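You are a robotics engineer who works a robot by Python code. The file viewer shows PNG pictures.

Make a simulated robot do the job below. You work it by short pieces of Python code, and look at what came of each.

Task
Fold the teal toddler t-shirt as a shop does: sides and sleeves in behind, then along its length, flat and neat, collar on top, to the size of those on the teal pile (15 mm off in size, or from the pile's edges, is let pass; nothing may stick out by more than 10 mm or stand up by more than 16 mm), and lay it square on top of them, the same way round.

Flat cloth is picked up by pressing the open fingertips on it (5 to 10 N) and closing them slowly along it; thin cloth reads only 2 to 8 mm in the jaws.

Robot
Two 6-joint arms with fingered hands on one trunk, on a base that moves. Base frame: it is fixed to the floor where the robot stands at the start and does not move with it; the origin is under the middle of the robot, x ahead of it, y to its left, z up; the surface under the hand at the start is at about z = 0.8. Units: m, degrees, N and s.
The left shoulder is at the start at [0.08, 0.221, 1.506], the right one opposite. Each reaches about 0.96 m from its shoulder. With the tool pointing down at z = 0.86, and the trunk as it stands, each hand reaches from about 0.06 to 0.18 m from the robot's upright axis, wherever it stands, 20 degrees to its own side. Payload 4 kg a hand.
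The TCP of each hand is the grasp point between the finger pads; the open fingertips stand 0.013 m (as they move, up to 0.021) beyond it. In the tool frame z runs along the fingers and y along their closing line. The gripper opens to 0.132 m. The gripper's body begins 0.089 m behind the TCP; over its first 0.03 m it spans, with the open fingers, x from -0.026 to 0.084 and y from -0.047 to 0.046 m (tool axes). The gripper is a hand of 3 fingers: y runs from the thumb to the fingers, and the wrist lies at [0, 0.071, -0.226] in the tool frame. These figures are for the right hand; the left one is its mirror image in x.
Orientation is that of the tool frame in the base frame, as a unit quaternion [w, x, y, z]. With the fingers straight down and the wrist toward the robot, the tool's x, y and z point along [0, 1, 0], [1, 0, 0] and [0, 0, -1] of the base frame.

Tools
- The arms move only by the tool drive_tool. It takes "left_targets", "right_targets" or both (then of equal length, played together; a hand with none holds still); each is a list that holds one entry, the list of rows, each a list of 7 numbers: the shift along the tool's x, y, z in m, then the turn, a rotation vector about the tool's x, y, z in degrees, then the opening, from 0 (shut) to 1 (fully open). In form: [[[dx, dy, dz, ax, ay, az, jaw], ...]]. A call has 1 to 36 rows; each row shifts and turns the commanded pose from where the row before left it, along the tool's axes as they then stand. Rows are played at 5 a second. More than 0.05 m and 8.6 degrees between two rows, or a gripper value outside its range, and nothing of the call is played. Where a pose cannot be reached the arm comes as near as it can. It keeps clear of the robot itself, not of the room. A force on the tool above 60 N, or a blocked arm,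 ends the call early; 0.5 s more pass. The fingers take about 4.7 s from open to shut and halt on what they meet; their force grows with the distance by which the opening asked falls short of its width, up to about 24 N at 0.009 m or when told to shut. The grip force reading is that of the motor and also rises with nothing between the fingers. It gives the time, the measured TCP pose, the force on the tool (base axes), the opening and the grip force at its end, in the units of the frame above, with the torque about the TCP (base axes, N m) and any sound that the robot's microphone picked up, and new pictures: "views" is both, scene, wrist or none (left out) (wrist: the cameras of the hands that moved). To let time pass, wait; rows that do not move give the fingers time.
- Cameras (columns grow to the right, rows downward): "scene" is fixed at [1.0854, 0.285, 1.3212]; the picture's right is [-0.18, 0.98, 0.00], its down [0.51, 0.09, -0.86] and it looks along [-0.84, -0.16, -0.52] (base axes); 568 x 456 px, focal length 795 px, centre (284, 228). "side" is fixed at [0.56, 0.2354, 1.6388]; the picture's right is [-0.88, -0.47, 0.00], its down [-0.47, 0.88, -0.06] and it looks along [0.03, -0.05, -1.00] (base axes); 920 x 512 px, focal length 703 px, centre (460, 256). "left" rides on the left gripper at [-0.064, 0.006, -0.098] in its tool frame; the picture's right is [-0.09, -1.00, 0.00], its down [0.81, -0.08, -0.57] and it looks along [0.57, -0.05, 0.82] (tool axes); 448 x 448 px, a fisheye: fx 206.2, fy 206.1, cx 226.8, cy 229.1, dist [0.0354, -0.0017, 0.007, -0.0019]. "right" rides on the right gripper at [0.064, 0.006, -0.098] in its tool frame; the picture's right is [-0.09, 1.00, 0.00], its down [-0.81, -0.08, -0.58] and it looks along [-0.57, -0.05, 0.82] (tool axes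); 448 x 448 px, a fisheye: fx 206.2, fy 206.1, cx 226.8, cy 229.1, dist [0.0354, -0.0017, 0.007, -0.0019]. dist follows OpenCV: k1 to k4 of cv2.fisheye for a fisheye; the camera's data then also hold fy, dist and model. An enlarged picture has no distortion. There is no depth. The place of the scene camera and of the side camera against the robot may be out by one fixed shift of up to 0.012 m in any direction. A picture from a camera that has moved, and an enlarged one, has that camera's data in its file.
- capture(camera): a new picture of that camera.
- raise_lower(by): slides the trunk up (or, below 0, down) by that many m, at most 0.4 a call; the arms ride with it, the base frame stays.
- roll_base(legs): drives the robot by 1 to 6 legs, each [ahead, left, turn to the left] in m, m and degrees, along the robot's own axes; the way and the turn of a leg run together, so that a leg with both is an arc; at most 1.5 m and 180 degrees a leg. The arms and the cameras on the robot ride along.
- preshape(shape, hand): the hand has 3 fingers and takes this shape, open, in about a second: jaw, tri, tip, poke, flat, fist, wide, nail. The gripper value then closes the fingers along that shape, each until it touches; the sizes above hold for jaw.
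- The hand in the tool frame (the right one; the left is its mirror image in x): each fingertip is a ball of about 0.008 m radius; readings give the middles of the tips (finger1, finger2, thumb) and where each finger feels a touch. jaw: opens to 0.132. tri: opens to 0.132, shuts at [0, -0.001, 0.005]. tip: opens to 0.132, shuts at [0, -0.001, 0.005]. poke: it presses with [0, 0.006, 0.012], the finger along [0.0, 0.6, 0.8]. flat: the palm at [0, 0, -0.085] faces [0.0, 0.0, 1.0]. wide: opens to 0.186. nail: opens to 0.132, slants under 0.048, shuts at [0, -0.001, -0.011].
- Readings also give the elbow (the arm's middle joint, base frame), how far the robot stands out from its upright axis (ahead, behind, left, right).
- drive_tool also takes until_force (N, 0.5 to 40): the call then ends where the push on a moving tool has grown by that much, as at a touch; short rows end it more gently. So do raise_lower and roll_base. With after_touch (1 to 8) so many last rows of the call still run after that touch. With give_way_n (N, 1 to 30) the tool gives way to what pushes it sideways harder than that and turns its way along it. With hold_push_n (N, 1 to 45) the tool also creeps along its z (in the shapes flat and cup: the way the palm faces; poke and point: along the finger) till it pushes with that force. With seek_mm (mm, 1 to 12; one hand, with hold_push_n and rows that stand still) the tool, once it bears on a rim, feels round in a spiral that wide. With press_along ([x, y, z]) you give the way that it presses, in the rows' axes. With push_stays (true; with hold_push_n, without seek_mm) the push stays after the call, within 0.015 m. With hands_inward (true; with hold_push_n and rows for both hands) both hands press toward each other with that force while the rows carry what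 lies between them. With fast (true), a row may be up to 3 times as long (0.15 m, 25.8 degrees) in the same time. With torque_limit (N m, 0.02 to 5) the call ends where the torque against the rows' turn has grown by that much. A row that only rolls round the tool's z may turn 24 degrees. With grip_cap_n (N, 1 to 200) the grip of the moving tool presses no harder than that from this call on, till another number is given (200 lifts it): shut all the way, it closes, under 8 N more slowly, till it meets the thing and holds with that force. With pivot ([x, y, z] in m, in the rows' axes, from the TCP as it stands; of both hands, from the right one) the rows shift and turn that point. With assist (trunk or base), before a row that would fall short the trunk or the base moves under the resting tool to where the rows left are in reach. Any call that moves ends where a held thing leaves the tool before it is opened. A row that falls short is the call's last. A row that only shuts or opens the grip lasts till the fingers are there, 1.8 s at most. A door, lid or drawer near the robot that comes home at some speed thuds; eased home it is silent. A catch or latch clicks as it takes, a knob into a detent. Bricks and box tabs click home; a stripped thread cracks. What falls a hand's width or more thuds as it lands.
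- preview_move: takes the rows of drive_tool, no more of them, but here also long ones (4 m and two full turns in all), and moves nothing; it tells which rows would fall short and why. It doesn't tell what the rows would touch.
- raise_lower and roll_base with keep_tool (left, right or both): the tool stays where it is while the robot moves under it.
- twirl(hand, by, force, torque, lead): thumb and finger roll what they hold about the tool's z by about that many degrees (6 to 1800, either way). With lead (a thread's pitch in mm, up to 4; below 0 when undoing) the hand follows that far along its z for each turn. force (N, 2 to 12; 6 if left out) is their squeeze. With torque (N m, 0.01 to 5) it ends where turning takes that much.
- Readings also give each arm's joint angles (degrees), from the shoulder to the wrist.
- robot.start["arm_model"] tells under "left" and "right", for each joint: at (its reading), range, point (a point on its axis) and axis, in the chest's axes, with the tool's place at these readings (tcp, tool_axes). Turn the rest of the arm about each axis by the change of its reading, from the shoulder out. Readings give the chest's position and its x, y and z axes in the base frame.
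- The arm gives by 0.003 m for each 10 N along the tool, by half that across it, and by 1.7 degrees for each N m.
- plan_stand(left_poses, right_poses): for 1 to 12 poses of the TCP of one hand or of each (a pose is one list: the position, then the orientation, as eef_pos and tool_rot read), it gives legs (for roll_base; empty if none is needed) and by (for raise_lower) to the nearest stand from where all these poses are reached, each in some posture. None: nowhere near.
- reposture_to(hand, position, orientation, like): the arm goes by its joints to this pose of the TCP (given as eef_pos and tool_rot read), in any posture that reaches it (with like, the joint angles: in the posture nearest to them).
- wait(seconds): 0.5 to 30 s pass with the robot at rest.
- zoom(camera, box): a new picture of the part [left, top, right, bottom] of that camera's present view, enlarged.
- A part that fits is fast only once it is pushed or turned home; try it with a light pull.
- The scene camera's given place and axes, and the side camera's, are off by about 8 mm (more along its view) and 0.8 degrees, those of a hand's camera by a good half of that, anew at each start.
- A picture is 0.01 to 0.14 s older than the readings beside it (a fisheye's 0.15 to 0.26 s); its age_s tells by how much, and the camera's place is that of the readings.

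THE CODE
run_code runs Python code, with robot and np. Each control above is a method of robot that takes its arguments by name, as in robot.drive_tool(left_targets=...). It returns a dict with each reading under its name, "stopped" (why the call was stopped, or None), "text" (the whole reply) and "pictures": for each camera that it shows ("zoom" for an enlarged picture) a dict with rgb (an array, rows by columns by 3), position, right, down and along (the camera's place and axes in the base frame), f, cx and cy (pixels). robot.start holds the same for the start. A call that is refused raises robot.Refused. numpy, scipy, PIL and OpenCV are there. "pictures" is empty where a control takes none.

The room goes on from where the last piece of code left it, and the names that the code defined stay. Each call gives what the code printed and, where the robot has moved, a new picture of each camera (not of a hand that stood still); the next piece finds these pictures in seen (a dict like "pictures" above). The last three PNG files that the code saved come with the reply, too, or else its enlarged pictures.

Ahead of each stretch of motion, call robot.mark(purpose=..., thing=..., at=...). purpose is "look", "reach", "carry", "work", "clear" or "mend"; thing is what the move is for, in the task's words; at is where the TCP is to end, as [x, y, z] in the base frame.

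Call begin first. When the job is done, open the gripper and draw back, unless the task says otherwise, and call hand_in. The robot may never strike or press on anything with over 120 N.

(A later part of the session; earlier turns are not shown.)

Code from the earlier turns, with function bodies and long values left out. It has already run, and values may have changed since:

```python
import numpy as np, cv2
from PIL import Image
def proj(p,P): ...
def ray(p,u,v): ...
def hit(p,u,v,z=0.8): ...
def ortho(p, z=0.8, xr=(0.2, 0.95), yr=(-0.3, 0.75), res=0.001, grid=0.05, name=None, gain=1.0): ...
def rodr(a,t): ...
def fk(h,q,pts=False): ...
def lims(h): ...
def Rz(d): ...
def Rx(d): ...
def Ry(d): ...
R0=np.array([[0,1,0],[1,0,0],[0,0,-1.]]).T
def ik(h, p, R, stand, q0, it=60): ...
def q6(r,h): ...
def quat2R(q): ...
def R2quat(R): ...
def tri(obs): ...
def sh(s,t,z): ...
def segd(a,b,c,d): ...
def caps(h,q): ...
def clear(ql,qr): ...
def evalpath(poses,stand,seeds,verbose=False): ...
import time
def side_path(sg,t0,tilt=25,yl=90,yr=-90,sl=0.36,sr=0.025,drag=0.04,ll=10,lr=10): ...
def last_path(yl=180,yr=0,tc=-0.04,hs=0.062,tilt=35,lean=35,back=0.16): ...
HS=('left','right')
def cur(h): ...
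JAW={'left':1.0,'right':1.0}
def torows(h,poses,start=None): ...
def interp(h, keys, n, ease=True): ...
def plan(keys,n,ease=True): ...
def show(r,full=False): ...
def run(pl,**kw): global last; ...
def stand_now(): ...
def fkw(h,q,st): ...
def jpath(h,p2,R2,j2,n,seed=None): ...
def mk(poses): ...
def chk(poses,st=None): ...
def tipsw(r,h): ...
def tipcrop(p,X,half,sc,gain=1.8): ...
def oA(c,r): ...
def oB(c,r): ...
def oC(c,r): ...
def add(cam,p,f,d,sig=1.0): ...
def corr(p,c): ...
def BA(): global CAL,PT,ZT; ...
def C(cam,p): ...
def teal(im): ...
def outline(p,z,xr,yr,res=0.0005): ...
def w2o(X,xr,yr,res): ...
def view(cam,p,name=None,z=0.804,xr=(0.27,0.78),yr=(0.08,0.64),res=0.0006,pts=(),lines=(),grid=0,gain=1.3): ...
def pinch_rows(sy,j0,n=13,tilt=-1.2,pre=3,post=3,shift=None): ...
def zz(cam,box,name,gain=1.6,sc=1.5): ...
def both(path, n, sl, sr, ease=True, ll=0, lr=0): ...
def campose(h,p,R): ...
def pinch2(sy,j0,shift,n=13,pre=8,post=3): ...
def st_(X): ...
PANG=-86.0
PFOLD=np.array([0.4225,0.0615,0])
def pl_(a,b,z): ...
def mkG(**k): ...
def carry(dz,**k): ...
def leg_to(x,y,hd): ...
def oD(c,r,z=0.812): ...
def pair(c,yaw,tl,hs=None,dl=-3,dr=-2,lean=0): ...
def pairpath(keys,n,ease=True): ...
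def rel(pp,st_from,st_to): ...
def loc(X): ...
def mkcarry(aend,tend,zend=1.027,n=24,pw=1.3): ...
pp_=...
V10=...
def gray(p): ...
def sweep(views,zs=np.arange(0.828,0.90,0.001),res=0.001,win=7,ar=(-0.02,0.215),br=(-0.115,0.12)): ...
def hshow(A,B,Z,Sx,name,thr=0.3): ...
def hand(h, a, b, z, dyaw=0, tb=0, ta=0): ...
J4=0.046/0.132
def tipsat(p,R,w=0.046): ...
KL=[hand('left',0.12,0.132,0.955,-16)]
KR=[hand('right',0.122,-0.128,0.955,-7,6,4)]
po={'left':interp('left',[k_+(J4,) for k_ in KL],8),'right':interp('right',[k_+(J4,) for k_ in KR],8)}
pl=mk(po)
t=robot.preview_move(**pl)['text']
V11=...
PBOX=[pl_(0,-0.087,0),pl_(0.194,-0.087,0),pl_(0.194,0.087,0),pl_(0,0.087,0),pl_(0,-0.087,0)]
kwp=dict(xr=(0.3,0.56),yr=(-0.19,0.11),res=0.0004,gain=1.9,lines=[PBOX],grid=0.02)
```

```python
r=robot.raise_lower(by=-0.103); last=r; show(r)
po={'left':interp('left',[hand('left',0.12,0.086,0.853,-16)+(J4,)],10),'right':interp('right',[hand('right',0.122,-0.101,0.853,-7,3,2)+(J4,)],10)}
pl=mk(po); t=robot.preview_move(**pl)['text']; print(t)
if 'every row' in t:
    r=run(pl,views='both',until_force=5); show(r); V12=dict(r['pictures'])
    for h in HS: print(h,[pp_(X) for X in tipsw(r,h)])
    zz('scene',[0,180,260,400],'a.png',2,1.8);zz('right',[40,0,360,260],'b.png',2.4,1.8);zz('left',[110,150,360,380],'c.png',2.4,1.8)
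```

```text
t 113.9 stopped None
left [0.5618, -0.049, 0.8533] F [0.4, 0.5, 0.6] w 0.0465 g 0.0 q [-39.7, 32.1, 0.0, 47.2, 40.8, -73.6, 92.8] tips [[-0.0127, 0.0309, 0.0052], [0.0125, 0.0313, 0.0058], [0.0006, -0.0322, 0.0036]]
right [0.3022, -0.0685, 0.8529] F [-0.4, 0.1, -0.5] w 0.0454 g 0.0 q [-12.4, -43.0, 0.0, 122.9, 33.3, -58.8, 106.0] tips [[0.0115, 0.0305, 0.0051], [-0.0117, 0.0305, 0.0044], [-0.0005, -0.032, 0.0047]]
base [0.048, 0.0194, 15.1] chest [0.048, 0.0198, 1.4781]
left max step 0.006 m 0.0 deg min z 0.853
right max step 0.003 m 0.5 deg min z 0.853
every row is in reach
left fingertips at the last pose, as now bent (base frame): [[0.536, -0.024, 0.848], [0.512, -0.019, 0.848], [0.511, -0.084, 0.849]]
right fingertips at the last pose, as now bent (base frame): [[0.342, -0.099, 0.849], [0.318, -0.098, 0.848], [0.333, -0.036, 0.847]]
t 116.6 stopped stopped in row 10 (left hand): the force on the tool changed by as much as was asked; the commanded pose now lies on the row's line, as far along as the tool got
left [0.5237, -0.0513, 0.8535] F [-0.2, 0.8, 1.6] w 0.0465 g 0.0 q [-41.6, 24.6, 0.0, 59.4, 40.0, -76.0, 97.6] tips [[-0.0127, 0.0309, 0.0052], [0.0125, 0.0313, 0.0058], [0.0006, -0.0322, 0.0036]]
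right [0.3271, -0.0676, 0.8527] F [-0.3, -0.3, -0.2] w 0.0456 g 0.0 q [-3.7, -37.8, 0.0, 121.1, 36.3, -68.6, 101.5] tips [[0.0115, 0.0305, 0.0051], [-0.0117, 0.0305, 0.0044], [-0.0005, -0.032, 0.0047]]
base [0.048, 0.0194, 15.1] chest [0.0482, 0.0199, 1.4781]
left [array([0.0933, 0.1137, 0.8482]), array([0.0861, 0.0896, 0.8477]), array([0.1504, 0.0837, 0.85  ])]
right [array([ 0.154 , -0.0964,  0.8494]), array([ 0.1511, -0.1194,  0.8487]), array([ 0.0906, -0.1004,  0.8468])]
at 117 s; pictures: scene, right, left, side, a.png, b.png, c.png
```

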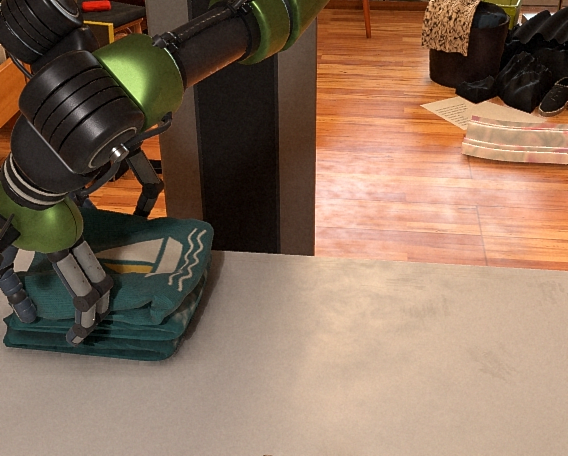

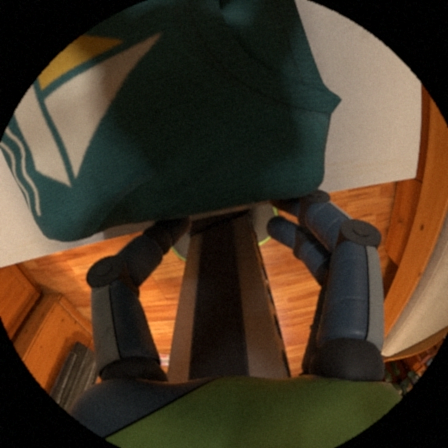

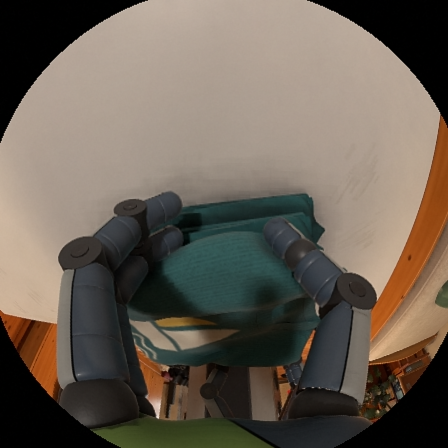

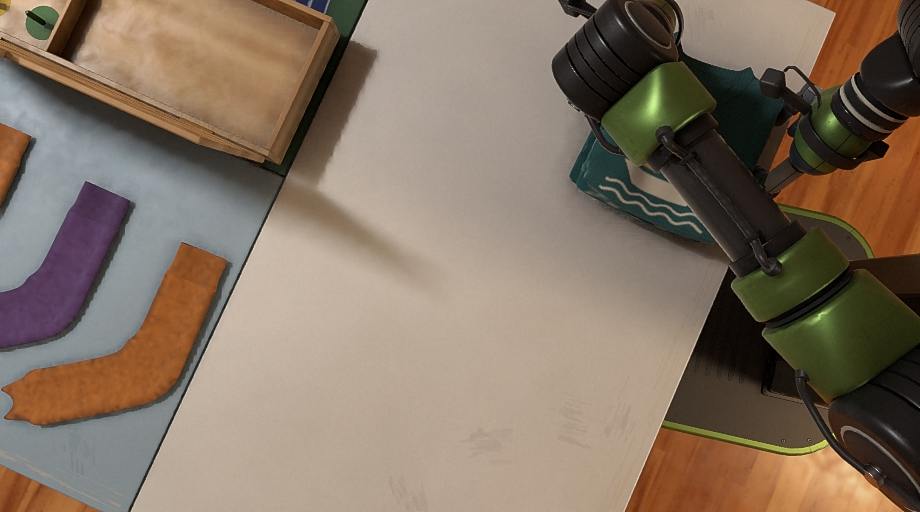

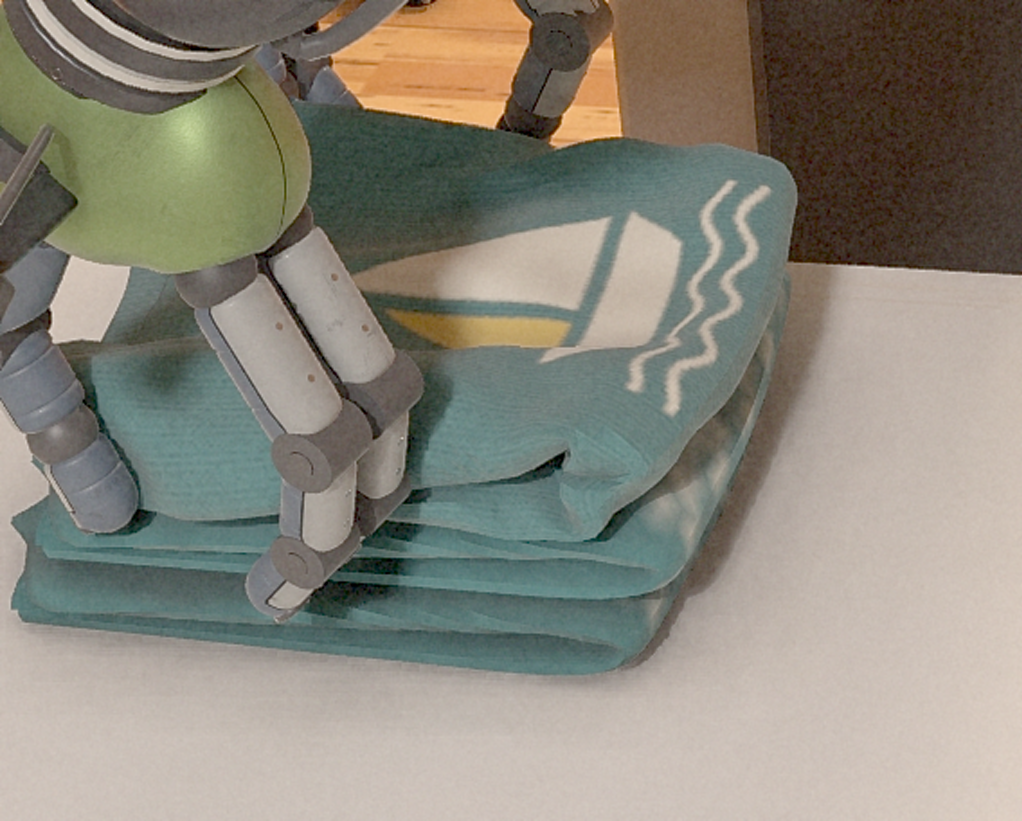

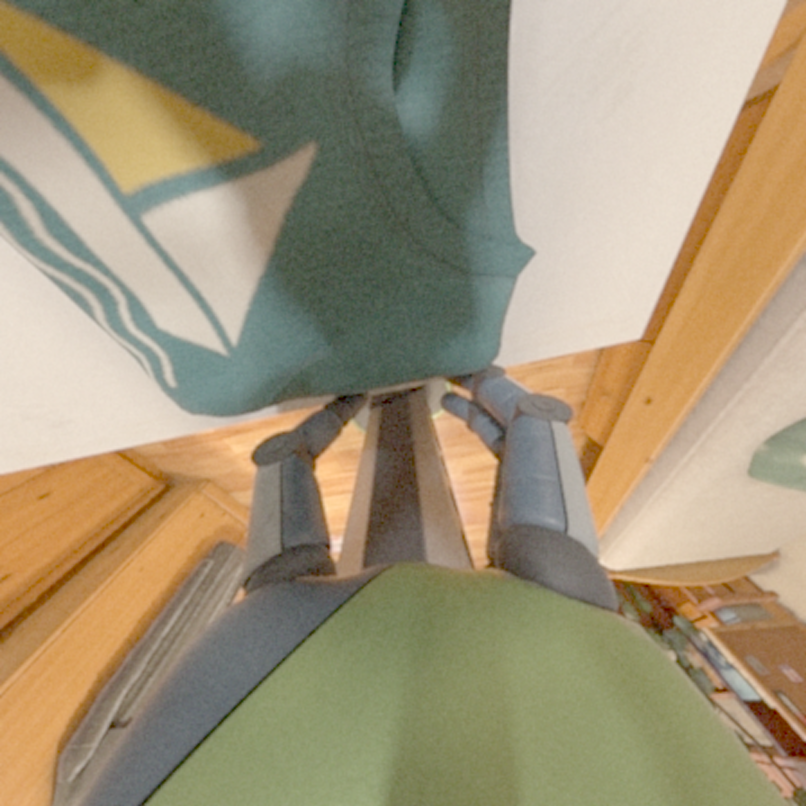

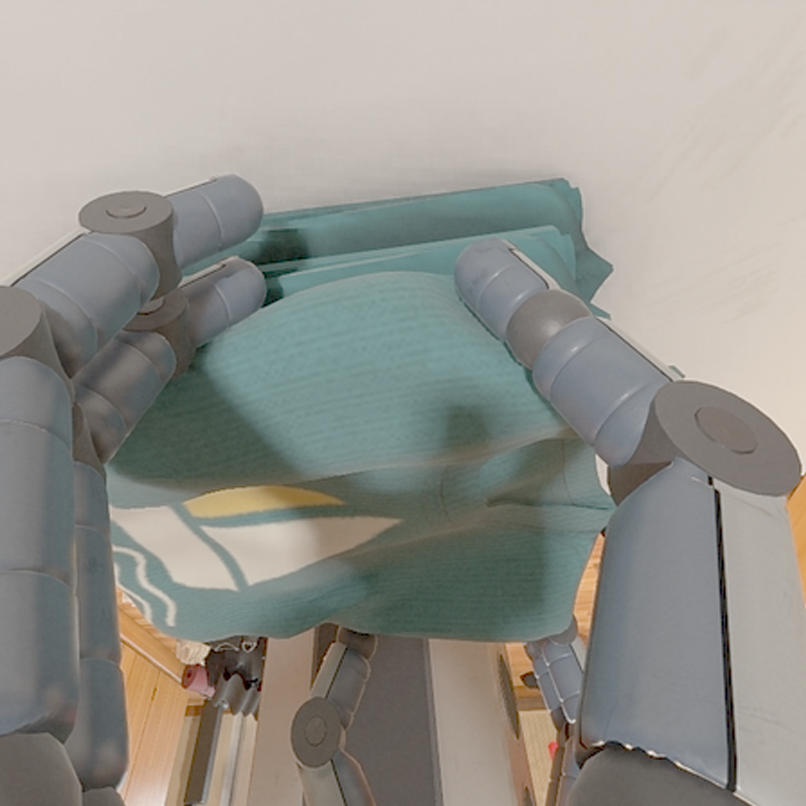

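```python
po={'left':interp('left',[hand('left',0.12,0.115,0.864,-16)+(J4,),hand('left',0.11,0.128,0.905,-12)+(J4,)],7),'right':interp('right',[hand('right',0.122,-0.118,0.862,-7,3,3)+(J4,),hand('right',0.11,-0.122,0.905,-7,5,4)+(J4,)],7)}
pl=mk(po); t=robot.preview_move(**pl)['text']; print(t)
if 'every row' in t:
    r=run(pl,views='both'); show(r); V13=dict(r['pictures'])
    V13['cz']=zz('scene',[0,180,260,400],'a.png',2,1.8);zz('right',[30,0,320,230],'b.png',2.4,1.8);zz('left',[110,150,360,380],'c.png',2.4,1.8)
```

```text
left max step 0.015 m 1.4 deg min z 0.854
right max step 0.015 m 0.8 deg min z 0.853
every row is in reach
left fingertips at the last pose, as now bent (base frame): [[0.575, -0.011, 0.9], [0.551, -0.007, 0.9], [0.554, -0.072, 0.901]]
right fingertips at the last pose, as now bent (base frame): [[0.319, -0.089, 0.902], [0.295, -0.088, 0.9], [0.311, -0.025, 0.899]]
t 118.6 stopped None
left [0.5584, -0.0393, 0.9046] F [0.0, 0.4, 0.1] w 0.0468 g 0.1 q [-39.1, 27.2, 0.0, 64.0, 38.7, -80.6, 103.0] tips [[-0.0127, 0.0309, 0.0052], [0.0125, 0.0313, 0.0058], [0.0006, -0.0322, 0.0036]]
right [0.308, -0.0568, 0.9047] F [-0.4, -0.5, -0.6] w 0.0454 g 0.1 q [-14.6, -42.4, 0.0, 131.6, 30.6, -66.6, 113.9] tips [[0.0115, 0.0305, 0.0051], [-0.0117, 0.0305, 0.0044], [-0.0005, -0.032, 0.0047]]
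base [0.048, 0.0194, 15.1] chest [0.0482, 0.02, 1.4781]
at 119 s; pictures: scene, right, left, side, a.png, b.png, c.png
```

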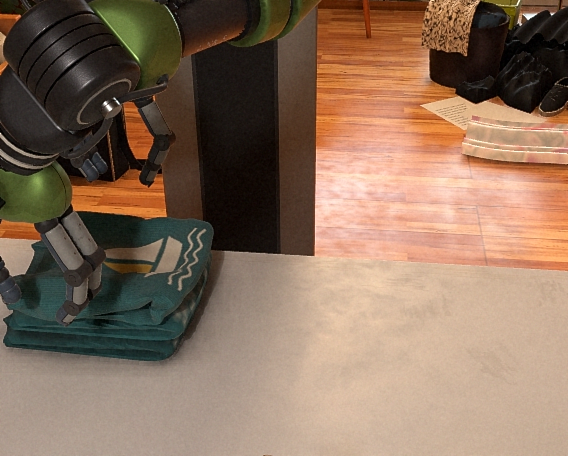

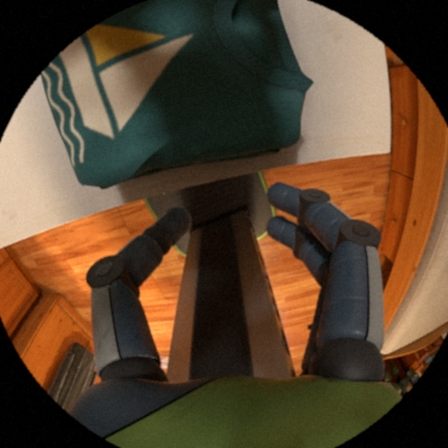

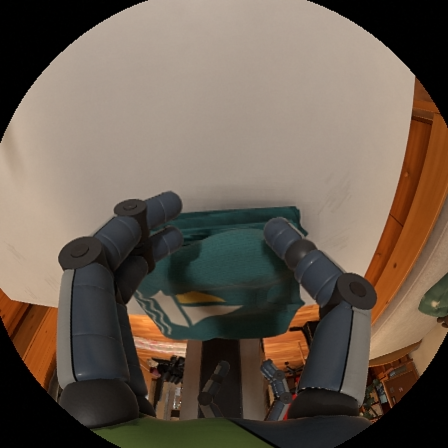

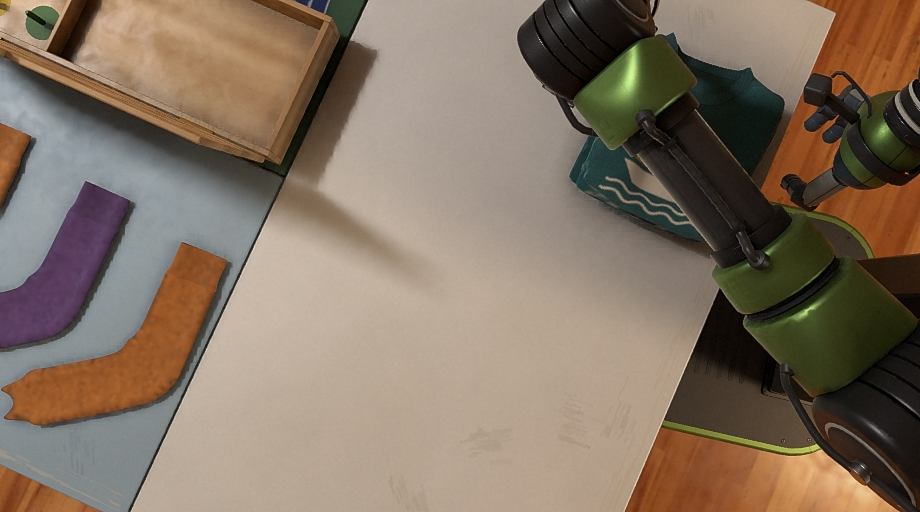

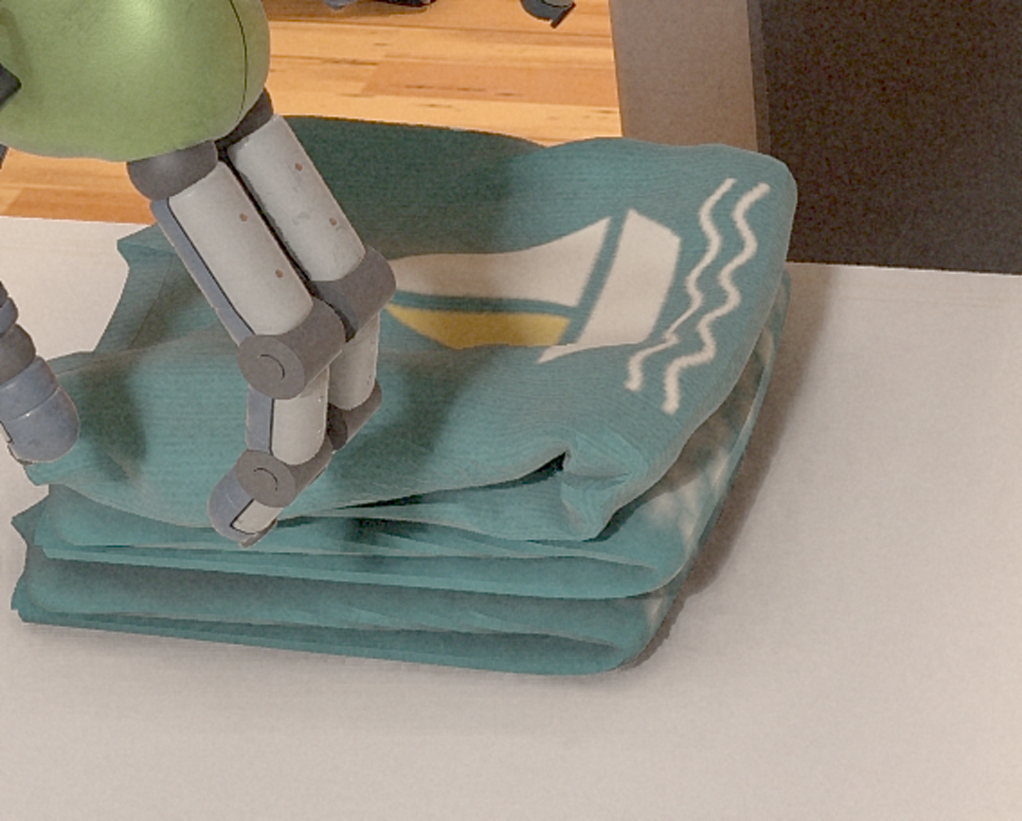

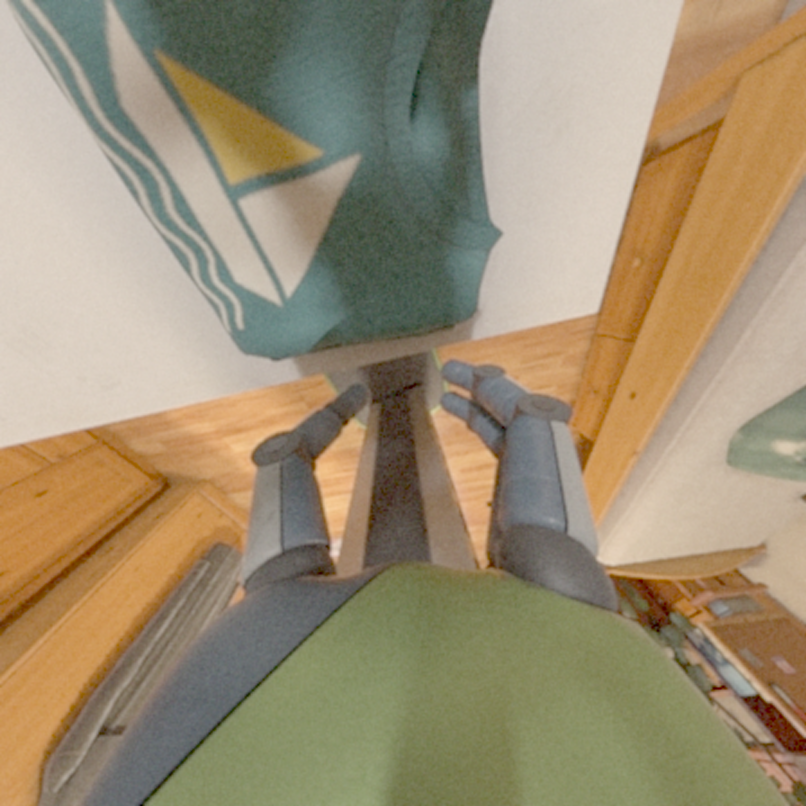

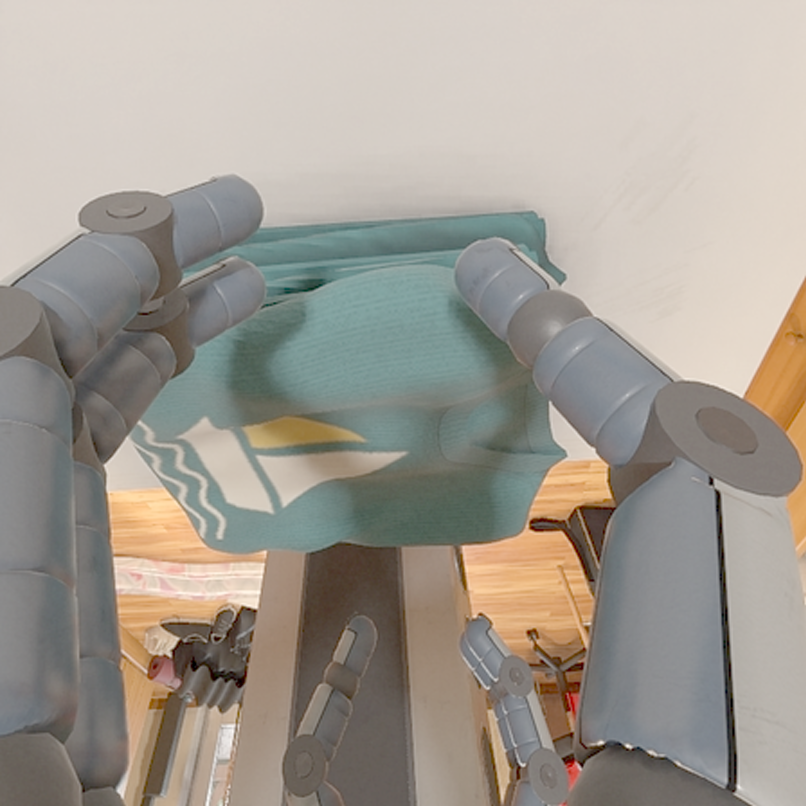

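```python
def tiles(cam,boxes): return [C(cam,robot.zoom(camera=cam,box=b)['pictures']['zoom']) for b in boxes]
def boxfor(cam,p,ar,br,z=(0.84,0.89)):
    uv=proj(p,np.array([pl_(a,b,zz_) for a in ar for b in br for zz_ in z])); H,W=p['rgb'].shape[:2]
    return [int(max(0,uv[:,0].min()-3)),int(max(0,uv[:,1].min()-3)),int(min(W,uv[:,0].max()+3)),int(min(H,uv[:,1].max()+3))]
def grabviews(cams):
    out={}
    for cam in cams:
        p=C(cam,robot.capture(camera=cam)['pictures'][cam]); T=[]
        for ar in ((-0.02,0.1),(0.1,0.215)):
            for br in ((-0.11,0),(0,0.11)):
                b=boxfor(cam,p,ar,br)
                if b[2]-b[0]>12 and b[3]-b[1]>12: T+=tiles(cam,[b])
        out[cam]=T
    return out
def sweep2(views,zs=np.arange(0.83,0.905,0.0007),res=0.0005,win=9,ar=(-0.02,0.215),br=(-0.115,0.12),hp=5,pairs=None):
    A,B=np.meshgrid(np.arange(*ar,res),np.arange(br[1],br[0],-res))
    XY=PFOLD[:2]+np.stack([A,B],-1)@Rz(PANG)[:2,:2].T; sc=[]; cams=list(views)
    pre={c:[(p,cv2.GaussianBlur(gray(p),(0,0),0.9),((p['rgb'][...,0].astype(int)<p['rgb'][...,1]*0.85)&(p['rgb'][...,2]>p['rgb'][...,1]*0.72)&(p['rgb'][...,2]<p['rgb'][...,1]*1.12)|(p['rgb'][...,0]>90)).astype(np.float32)) for p in views[c]] for c in cams}
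    f=lambda x: cv2.GaussianBlur(x,(0,0),win)
    for z in zs:
        ims={};ms={}; P=np.dstack([XY,np.full(A.shape,z)])
        for c in cams:
            acc=np.zeros(A.shape,np.float32);w=np.zeros(A.shape,np.float32);mm=np.zeros(A.shape,np.float32)
            for p,g,m in pre[c]:
                uv=proj(p,P).astype(np.float32); H,W=g.shape
                wt=np.clip(np.minimum(np.minimum(uv[...,0],W-uv[...,0]),np.minimum(uv[...,1],H-uv[...,1]))/30,0,1)**2
                acc+=wt*cv2.remap(g,uv[...,0]-.5,uv[...,1]-.5,cv2.INTER_LINEAR); mm+=wt*cv2.remap(m,uv[...,0]-.5,uv[...,1]-.5,cv2.INTER_LINEAR); w+=wt
            im=acc/(w+1e-6); d=im-cv2.GaussianBlur(im,(0,0),hp); d=d/np.sqrt(cv2.GaussianBlur(d*d,(0,0),4)+1e-5)
            ms[c]=((w>0.01)&(mm/(w+1e-6)>0.4)).astype(np.float32); ims[c]=d*ms[c]
        s=0;n=0
        for i,c in enumerate(cams):
            for c2 in cams[:i]:
                if pairs and (c,c2) not in pairs and (c2,c) not in pairs: continue
                s=s+f(ims[c]*ims[c2]); n=n+f(ms[c]*ms[c2])
        sc.append(s/(n+0.5))
    sc=np.array(sc); return A,B,zs,sc
def sgm(sc,p1=0.02,p2=0.6):
    cost=(-sc).transpose(1,2,0)[::4,::4].astype(np.float32); H,W,D=cost.shape; tot=np.zeros_like(cost)
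    pen=np.minimum(p1*np.abs(np.arange(D)[:,None]-np.arange(D)[None])**1.4,p2).astype(np.float32)
    for ax in (0,1):
        for rev in (1,-1):
            c=cost if ax==0 else cost.transpose(1,0,2); c=c[::rev]; L=np.zeros_like(c); L[0]=c[0]
            for i in range(1,len(c)):
                m=(L[i-1][:,:,None]+pen[None]).min(1); L[i]=c[i]+m-m.min(1,keepdims=True)
            L=L[::rev]; tot+=L if ax==0 else L.transpose(1,0,2)
    k_=tot.argmin(2); return k_,np.take_along_axis(-cost,k_[...,None],2)[...,0]
def hmap(views,name,thr=0.06,**kw):
    A,B,zs,sc=sweep2(views,**kw); k_,S_=sgm(sc); Z=zs[k_]; A=A[::4,::4];B=B[::4,::4]
    im=cv2.applyColorMap(np.clip((Z-0.835)/0.06*255,0,255).astype(np.uint8),cv2.COLORMAP_JET)[...,::-1].copy(); im[S_<thr]//=3
    im=cv2.resize(im,None,fx=8,fy=8,interpolation=cv2.INTER_NEAREST)
    for i in range(5,Z.shape[0],5):
        cv2.putText(im,'%d'%round(B[i,0]*1000),(0,i*8+8),0,0.4,(255,255,255),1)
        for j in range(5,Z.shape[1],5):
            cv2.putText(im,'%d'%round((Z[i,j]-0.834)*1000),(j*8-6,i*8+9),0,0.45,(0,0,0) if S_[i,j]>=thr else (150,150,150),2 if S_[i,j]>=thr else 1)
    for j in range(5,Z.shape[1],10): cv2.putText(im,'%d'%round(A[0,j]*1000),(j*8-6,12),0,0.4,(255,255,255),1)
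    Image.fromarray(im).save(name); return A,B,Z,S_
t0=time.time(); W1=grabviews(['scene','left','right','side']); H1=hmap(W1,'a.png'); print(time.time()-t0)
```

```text
30.12000560760498
at 119 s; pictures: a.png
```

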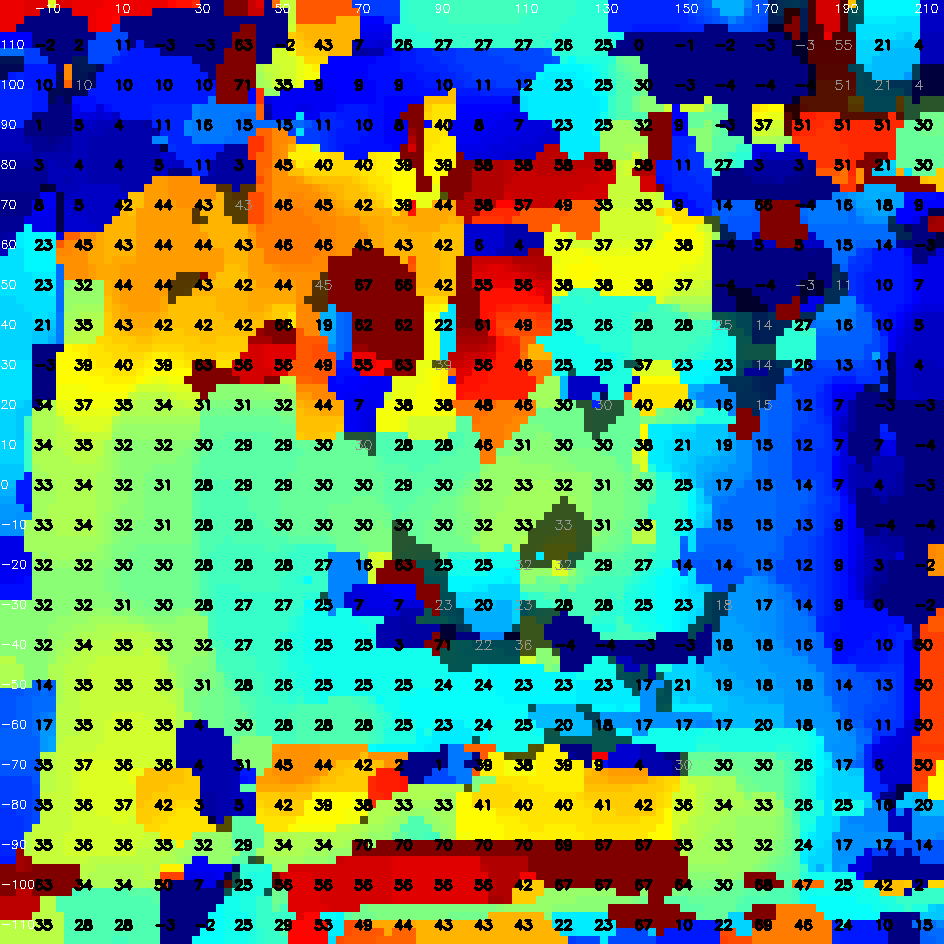

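```python
def goto(KL,KR,n,jl=None,jr=None,ease=True,**kw):
    po={}
    if KL: po['left']=interp('left',[k_+((JAW['left'] if jl is None else jl),) for k_ in KL],n,ease)
    if KR: po['right']=interp('right',[k_+((JAW['right'] if jr is None else jr),) for k_ in KR],n,ease)
    pl=mk(po); t=robot.preview_move(**pl)['text']
    if 'every row' not in t: print(t); raise RuntimeError('out of reach')
    return run(pl,**kw)
def pat(n=9,f=8,hands=HS):
    return run({h+'_targets':[[[0,0,0.002 if i<3 else 0,0,0,0,JAW[h]] for i in range(n)]] for h in hands},hold_push_n=f,views='both')
robot.mark(purpose='work',thing='folded teal toddler t-shirt, pat the side creases flat',at=[float(v) for v in pl_(0.047,0.062,0.86)])
r=goto([hand('left',0.075,0.085,0.91,-6),hand('left',0.047,0.061,0.897,0),hand('left',0.047,0.061,0.874,0)],[hand('right',0.075,-0.09,0.91,-3,2,2),hand('right',0.047,-0.069,0.897,0),hand('right',0.047,-0.069,0.874,0)],10,views='none')
show(r)
r=pat(); show(r)
for h in HS: print(h,[pp_(X) for X in tipsw(r,h)])
zz('scene',[0,180,260,400],'a.png',2,1.8)
```

```text
left max step 0.018 m 2.2 deg min z 0.874
right max step 0.018 m 1.7 deg min z 0.874
t 121.1 stopped None
left [0.4866, 0.0188, 0.8745] F [-0.2, 1.0, 1.7] w 0.0468 g 0.0 q [-36.9, 9.7, 0.0, 84.3, 36.3, -76.6, 112.5] tips [[-0.0127, 0.0309, 0.0052], [0.0125, 0.0313, 0.0058], [0.0006, -0.0322, 0.0036]]
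right [0.3577, 0.0092, 0.8738] F [-0.1, -0.1, 0.0] w 0.0454 g 0.1 q [-17.0, -26.1, 0.0, 118.4, 35.6, -74.3, 113.9] tips [[0.0115, 0.0305, 0.0051], [-0.0117, 0.0305, 0.0044], [-0.0005, -0.032, 0.0047]]
base [0.048, 0.0194, 15.1] chest [0.0481, 0.0205, 1.4781]
t 123.6 stopped None
left [0.4864, 0.019, 0.8646] F [0.1, 1.8, 5.6] w 0.0468 g 0.0 q [-36.9, 9.8, 0.0, 82.4, 36.5, -75.3, 111.4] tips [[-0.0127, 0.0309, 0.0052], [0.0125, 0.0313, 0.0058], [0.0006, -0.0322, 0.0036]]
right [0.358, 0.0099, 0.8615] F [-0.2, -0.9, 6.9] w 0.0462 g 0.1 q [-16.8, -25.9, 0.0, 116.1, 36.3, -72.6, 112.3] tips [[0.0115, 0.0305, 0.0051], [-0.0117, 0.0305, 0.0044], [-0.0005, -0.032, 0.0047]]
base [0.048, 0.0194, 15.1] chest [0.0473, 0.0206, 1.4781]
left [array([0.016 , 0.0736, 0.8596]), array([0.0155, 0.0484, 0.8588]), array([0.079 , 0.0602, 0.8609])]
right [array([ 0.0776, -0.0566,  0.8565]), array([ 0.0774, -0.0798,  0.8572]), array([ 0.015 , -0.0682,  0.8567])]
at 124 s; pictures: scene, right, left, side, a.png
```

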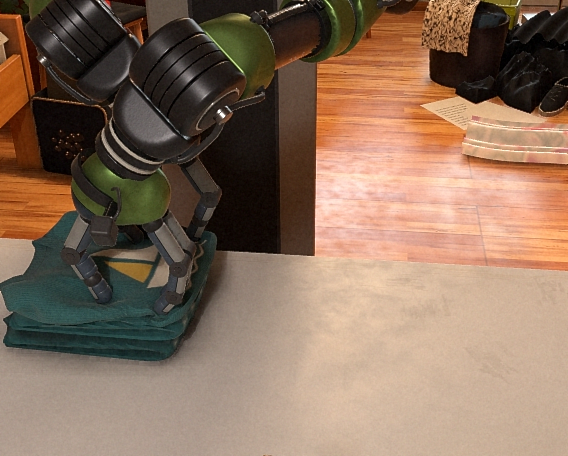

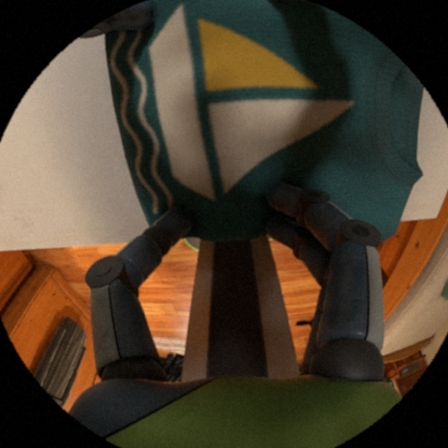

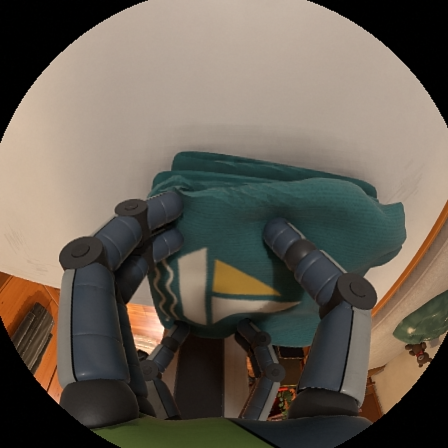

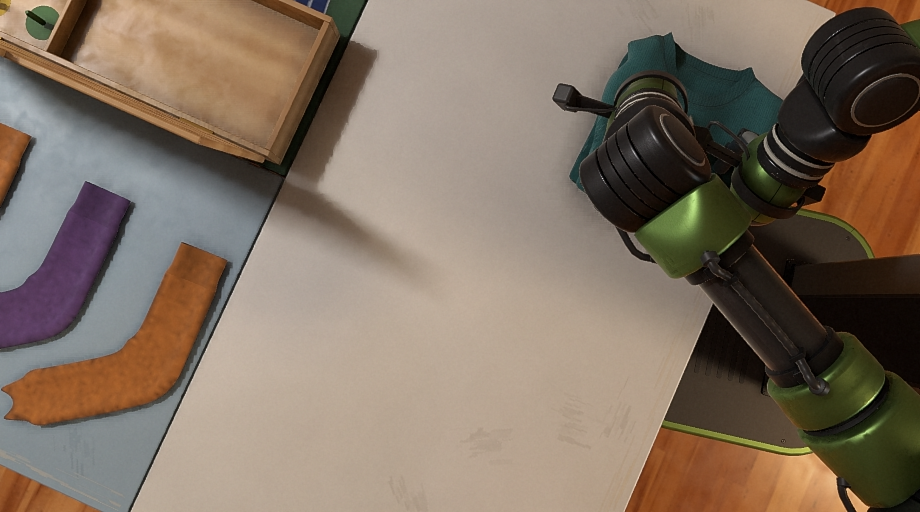

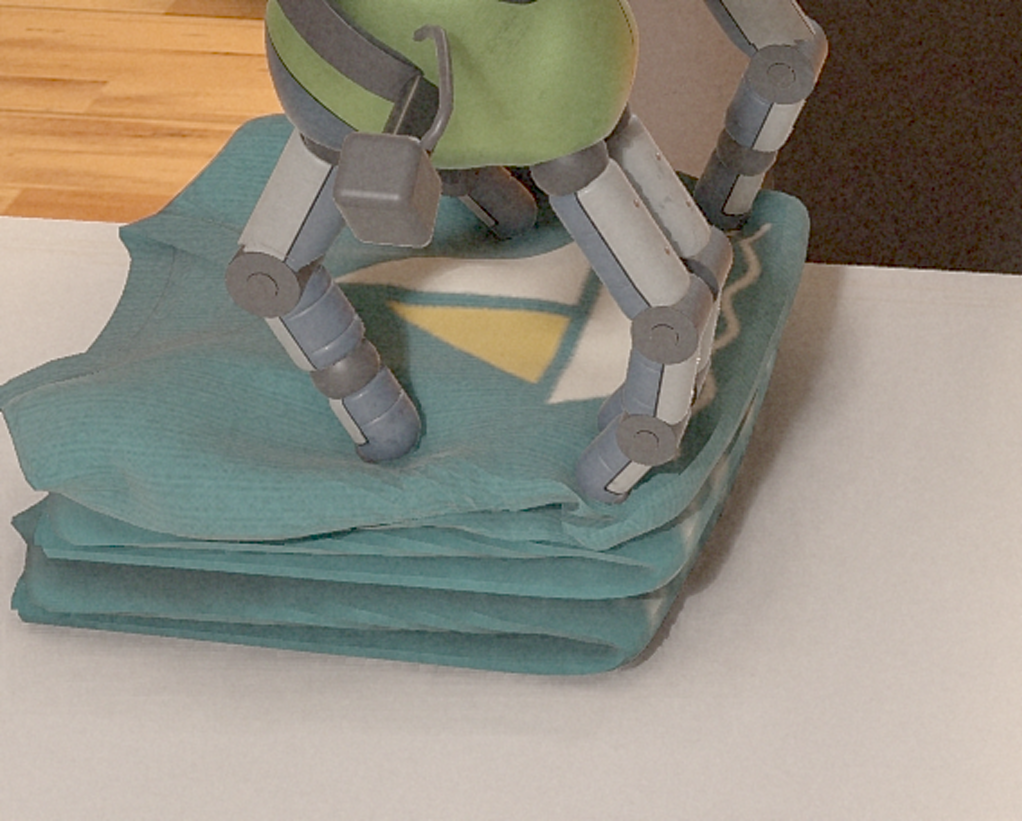

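```python
r=goto([hand('left',0.05,0.061,0.897,0),hand('left',0.115,0.063,0.915,0)],[hand('right',0.05,-0.069,0.897,0),hand('right',0.115,-0.069,0.915,0,0,2)],8,views='both'); show(r); V14=dict(r['pictures'])
V14['cz']=zz('scene',[0,180,260,400],'a.png',2,1.8); V14['sz']=robot.zoom(camera='side',box=[540,0,820,280])['pictures']['zoom']
view('side',V14['sz'],'b.png',z=0.858,**kwp)
W2=grabviews(['scene','left','right','side']); H2=hmap(W2,'c.png')
```

```text
left max step 0.021 m 0.1 deg min z 0.871
right max step 0.021 m 0.6 deg min z 0.869
t 125.8 stopped None
left [0.4942, -0.049, 0.9132] F [0.2, 1.2, 0.9] w 0.0456 g 0.0 q [-43.9, 15.8, 0.0, 82.5, 33.7, -76.7, 121.3] tips [[-0.0127, 0.0309, 0.0052], [0.0125, 0.0313, 0.0058], [-0.0003, -0.0318, 0.0053]]
right [0.3614, -0.0584, 0.9121] F [0.0, -0.6, -0.1] w 0.0456 g 0.1 q [-0.5, -29.8, 0.0, 127.2, 37.2, -88.8, 103.4] tips [[0.0115, 0.0305, 0.0051], [-0.0117, 0.0305, 0.0044], [-0.0005, -0.032, 0.0047]]
base [0.048, 0.0194, 15.1] chest [0.0482, 0.02, 1.4781]
at 126 s; pictures: scene, right, left, side, a.png, b.png, c.png
```

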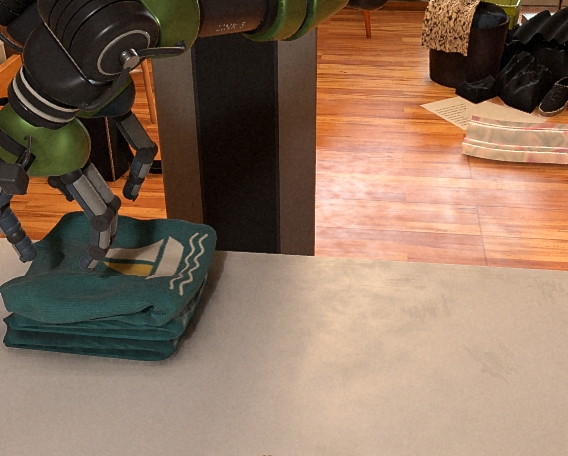

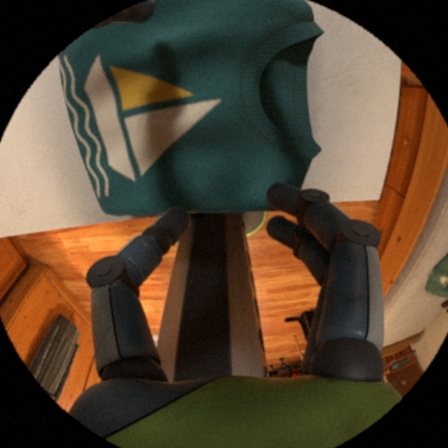

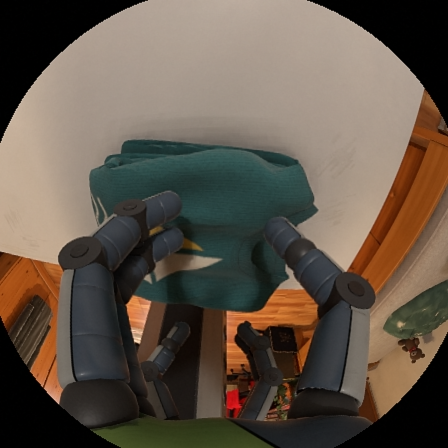

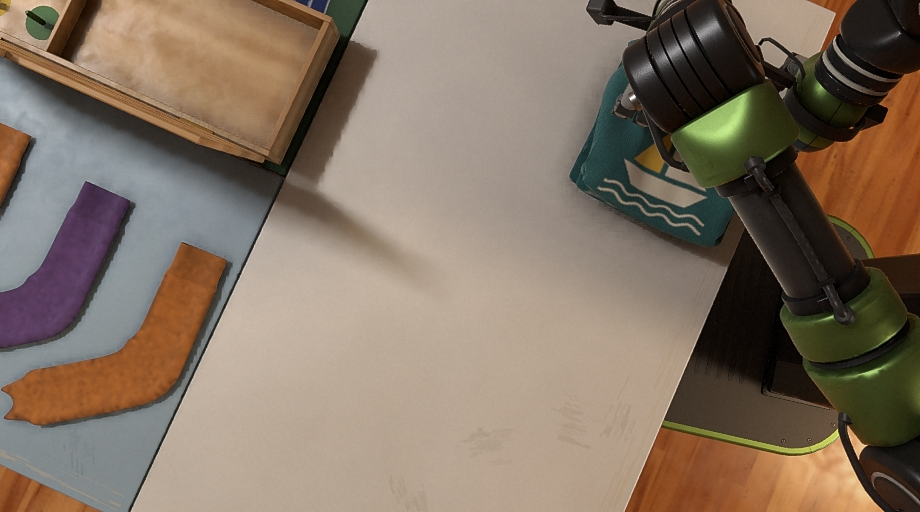

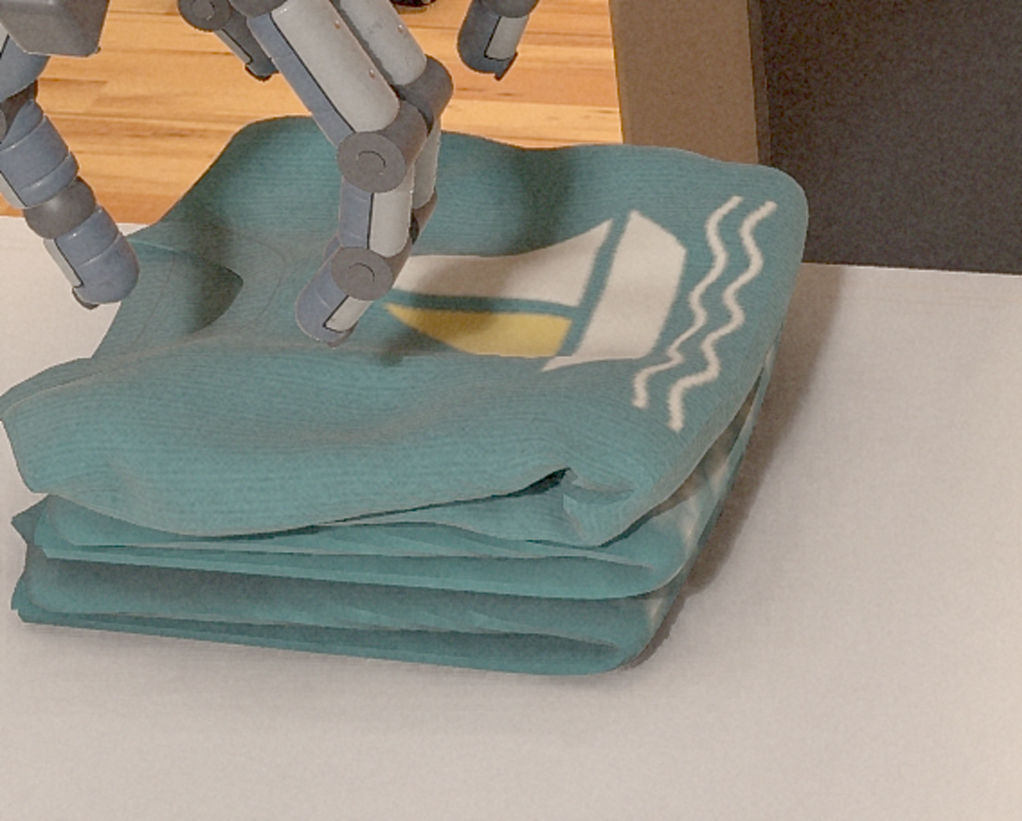

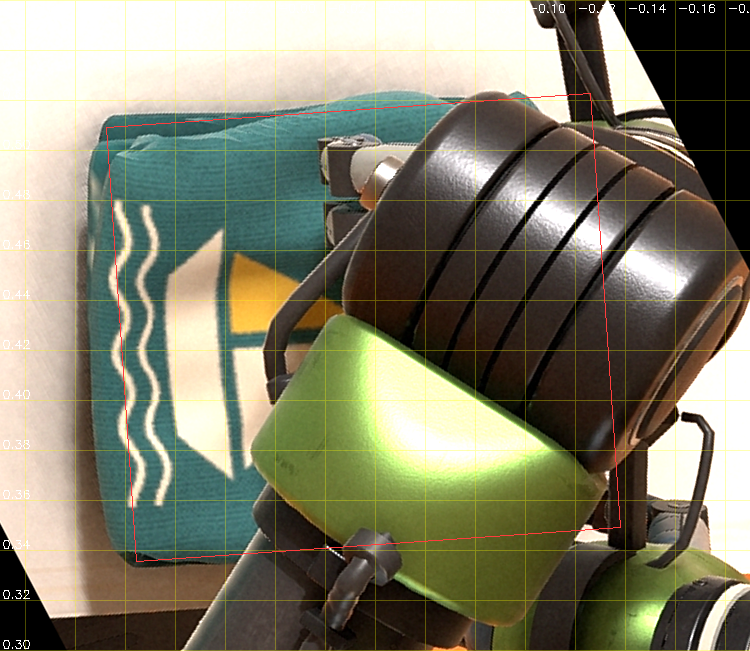

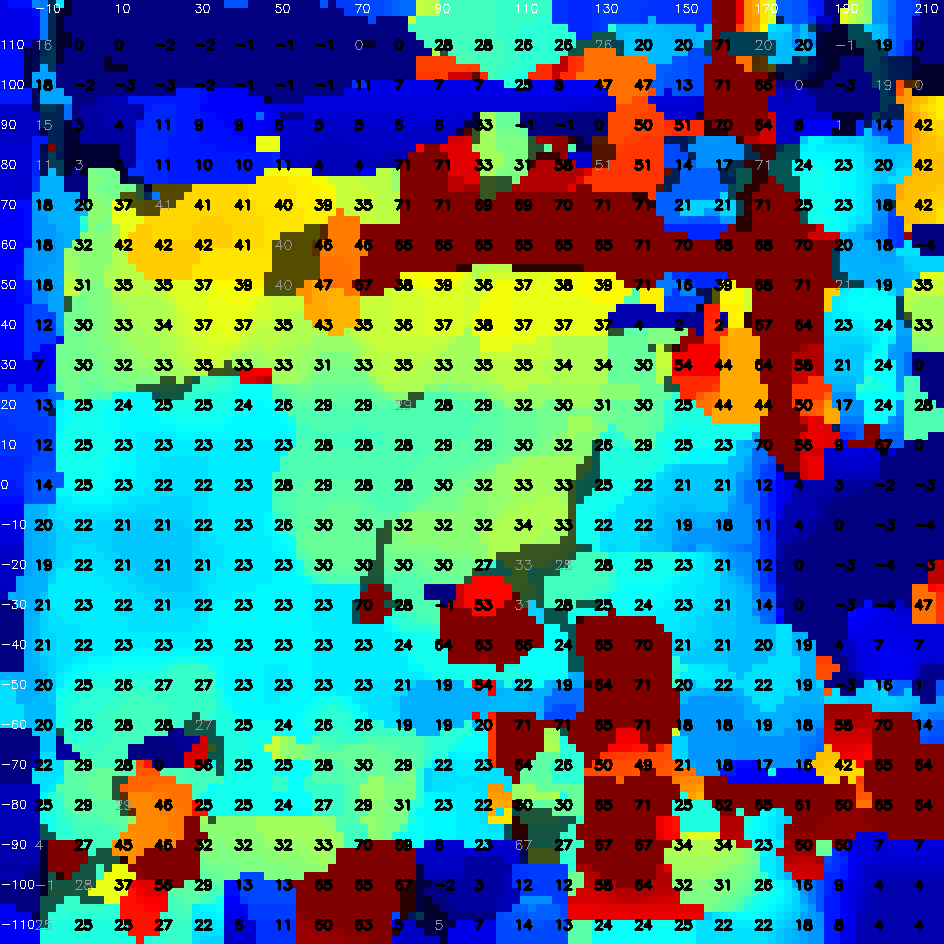

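```python
_=hmap({'scene':W2['scene'],'side':W2['side']},'a.png',thr=0.15)
_=hmap({'scene':[C('scene',V10['cz'])],'side':[C('side',V11['sz'])]},'b.png',thr=0.15)
zz('scene',[120,270,220,350],'c.png',2,1.6)
```

```text
at 126 s; pictures: a.png, b.png, c.png
```

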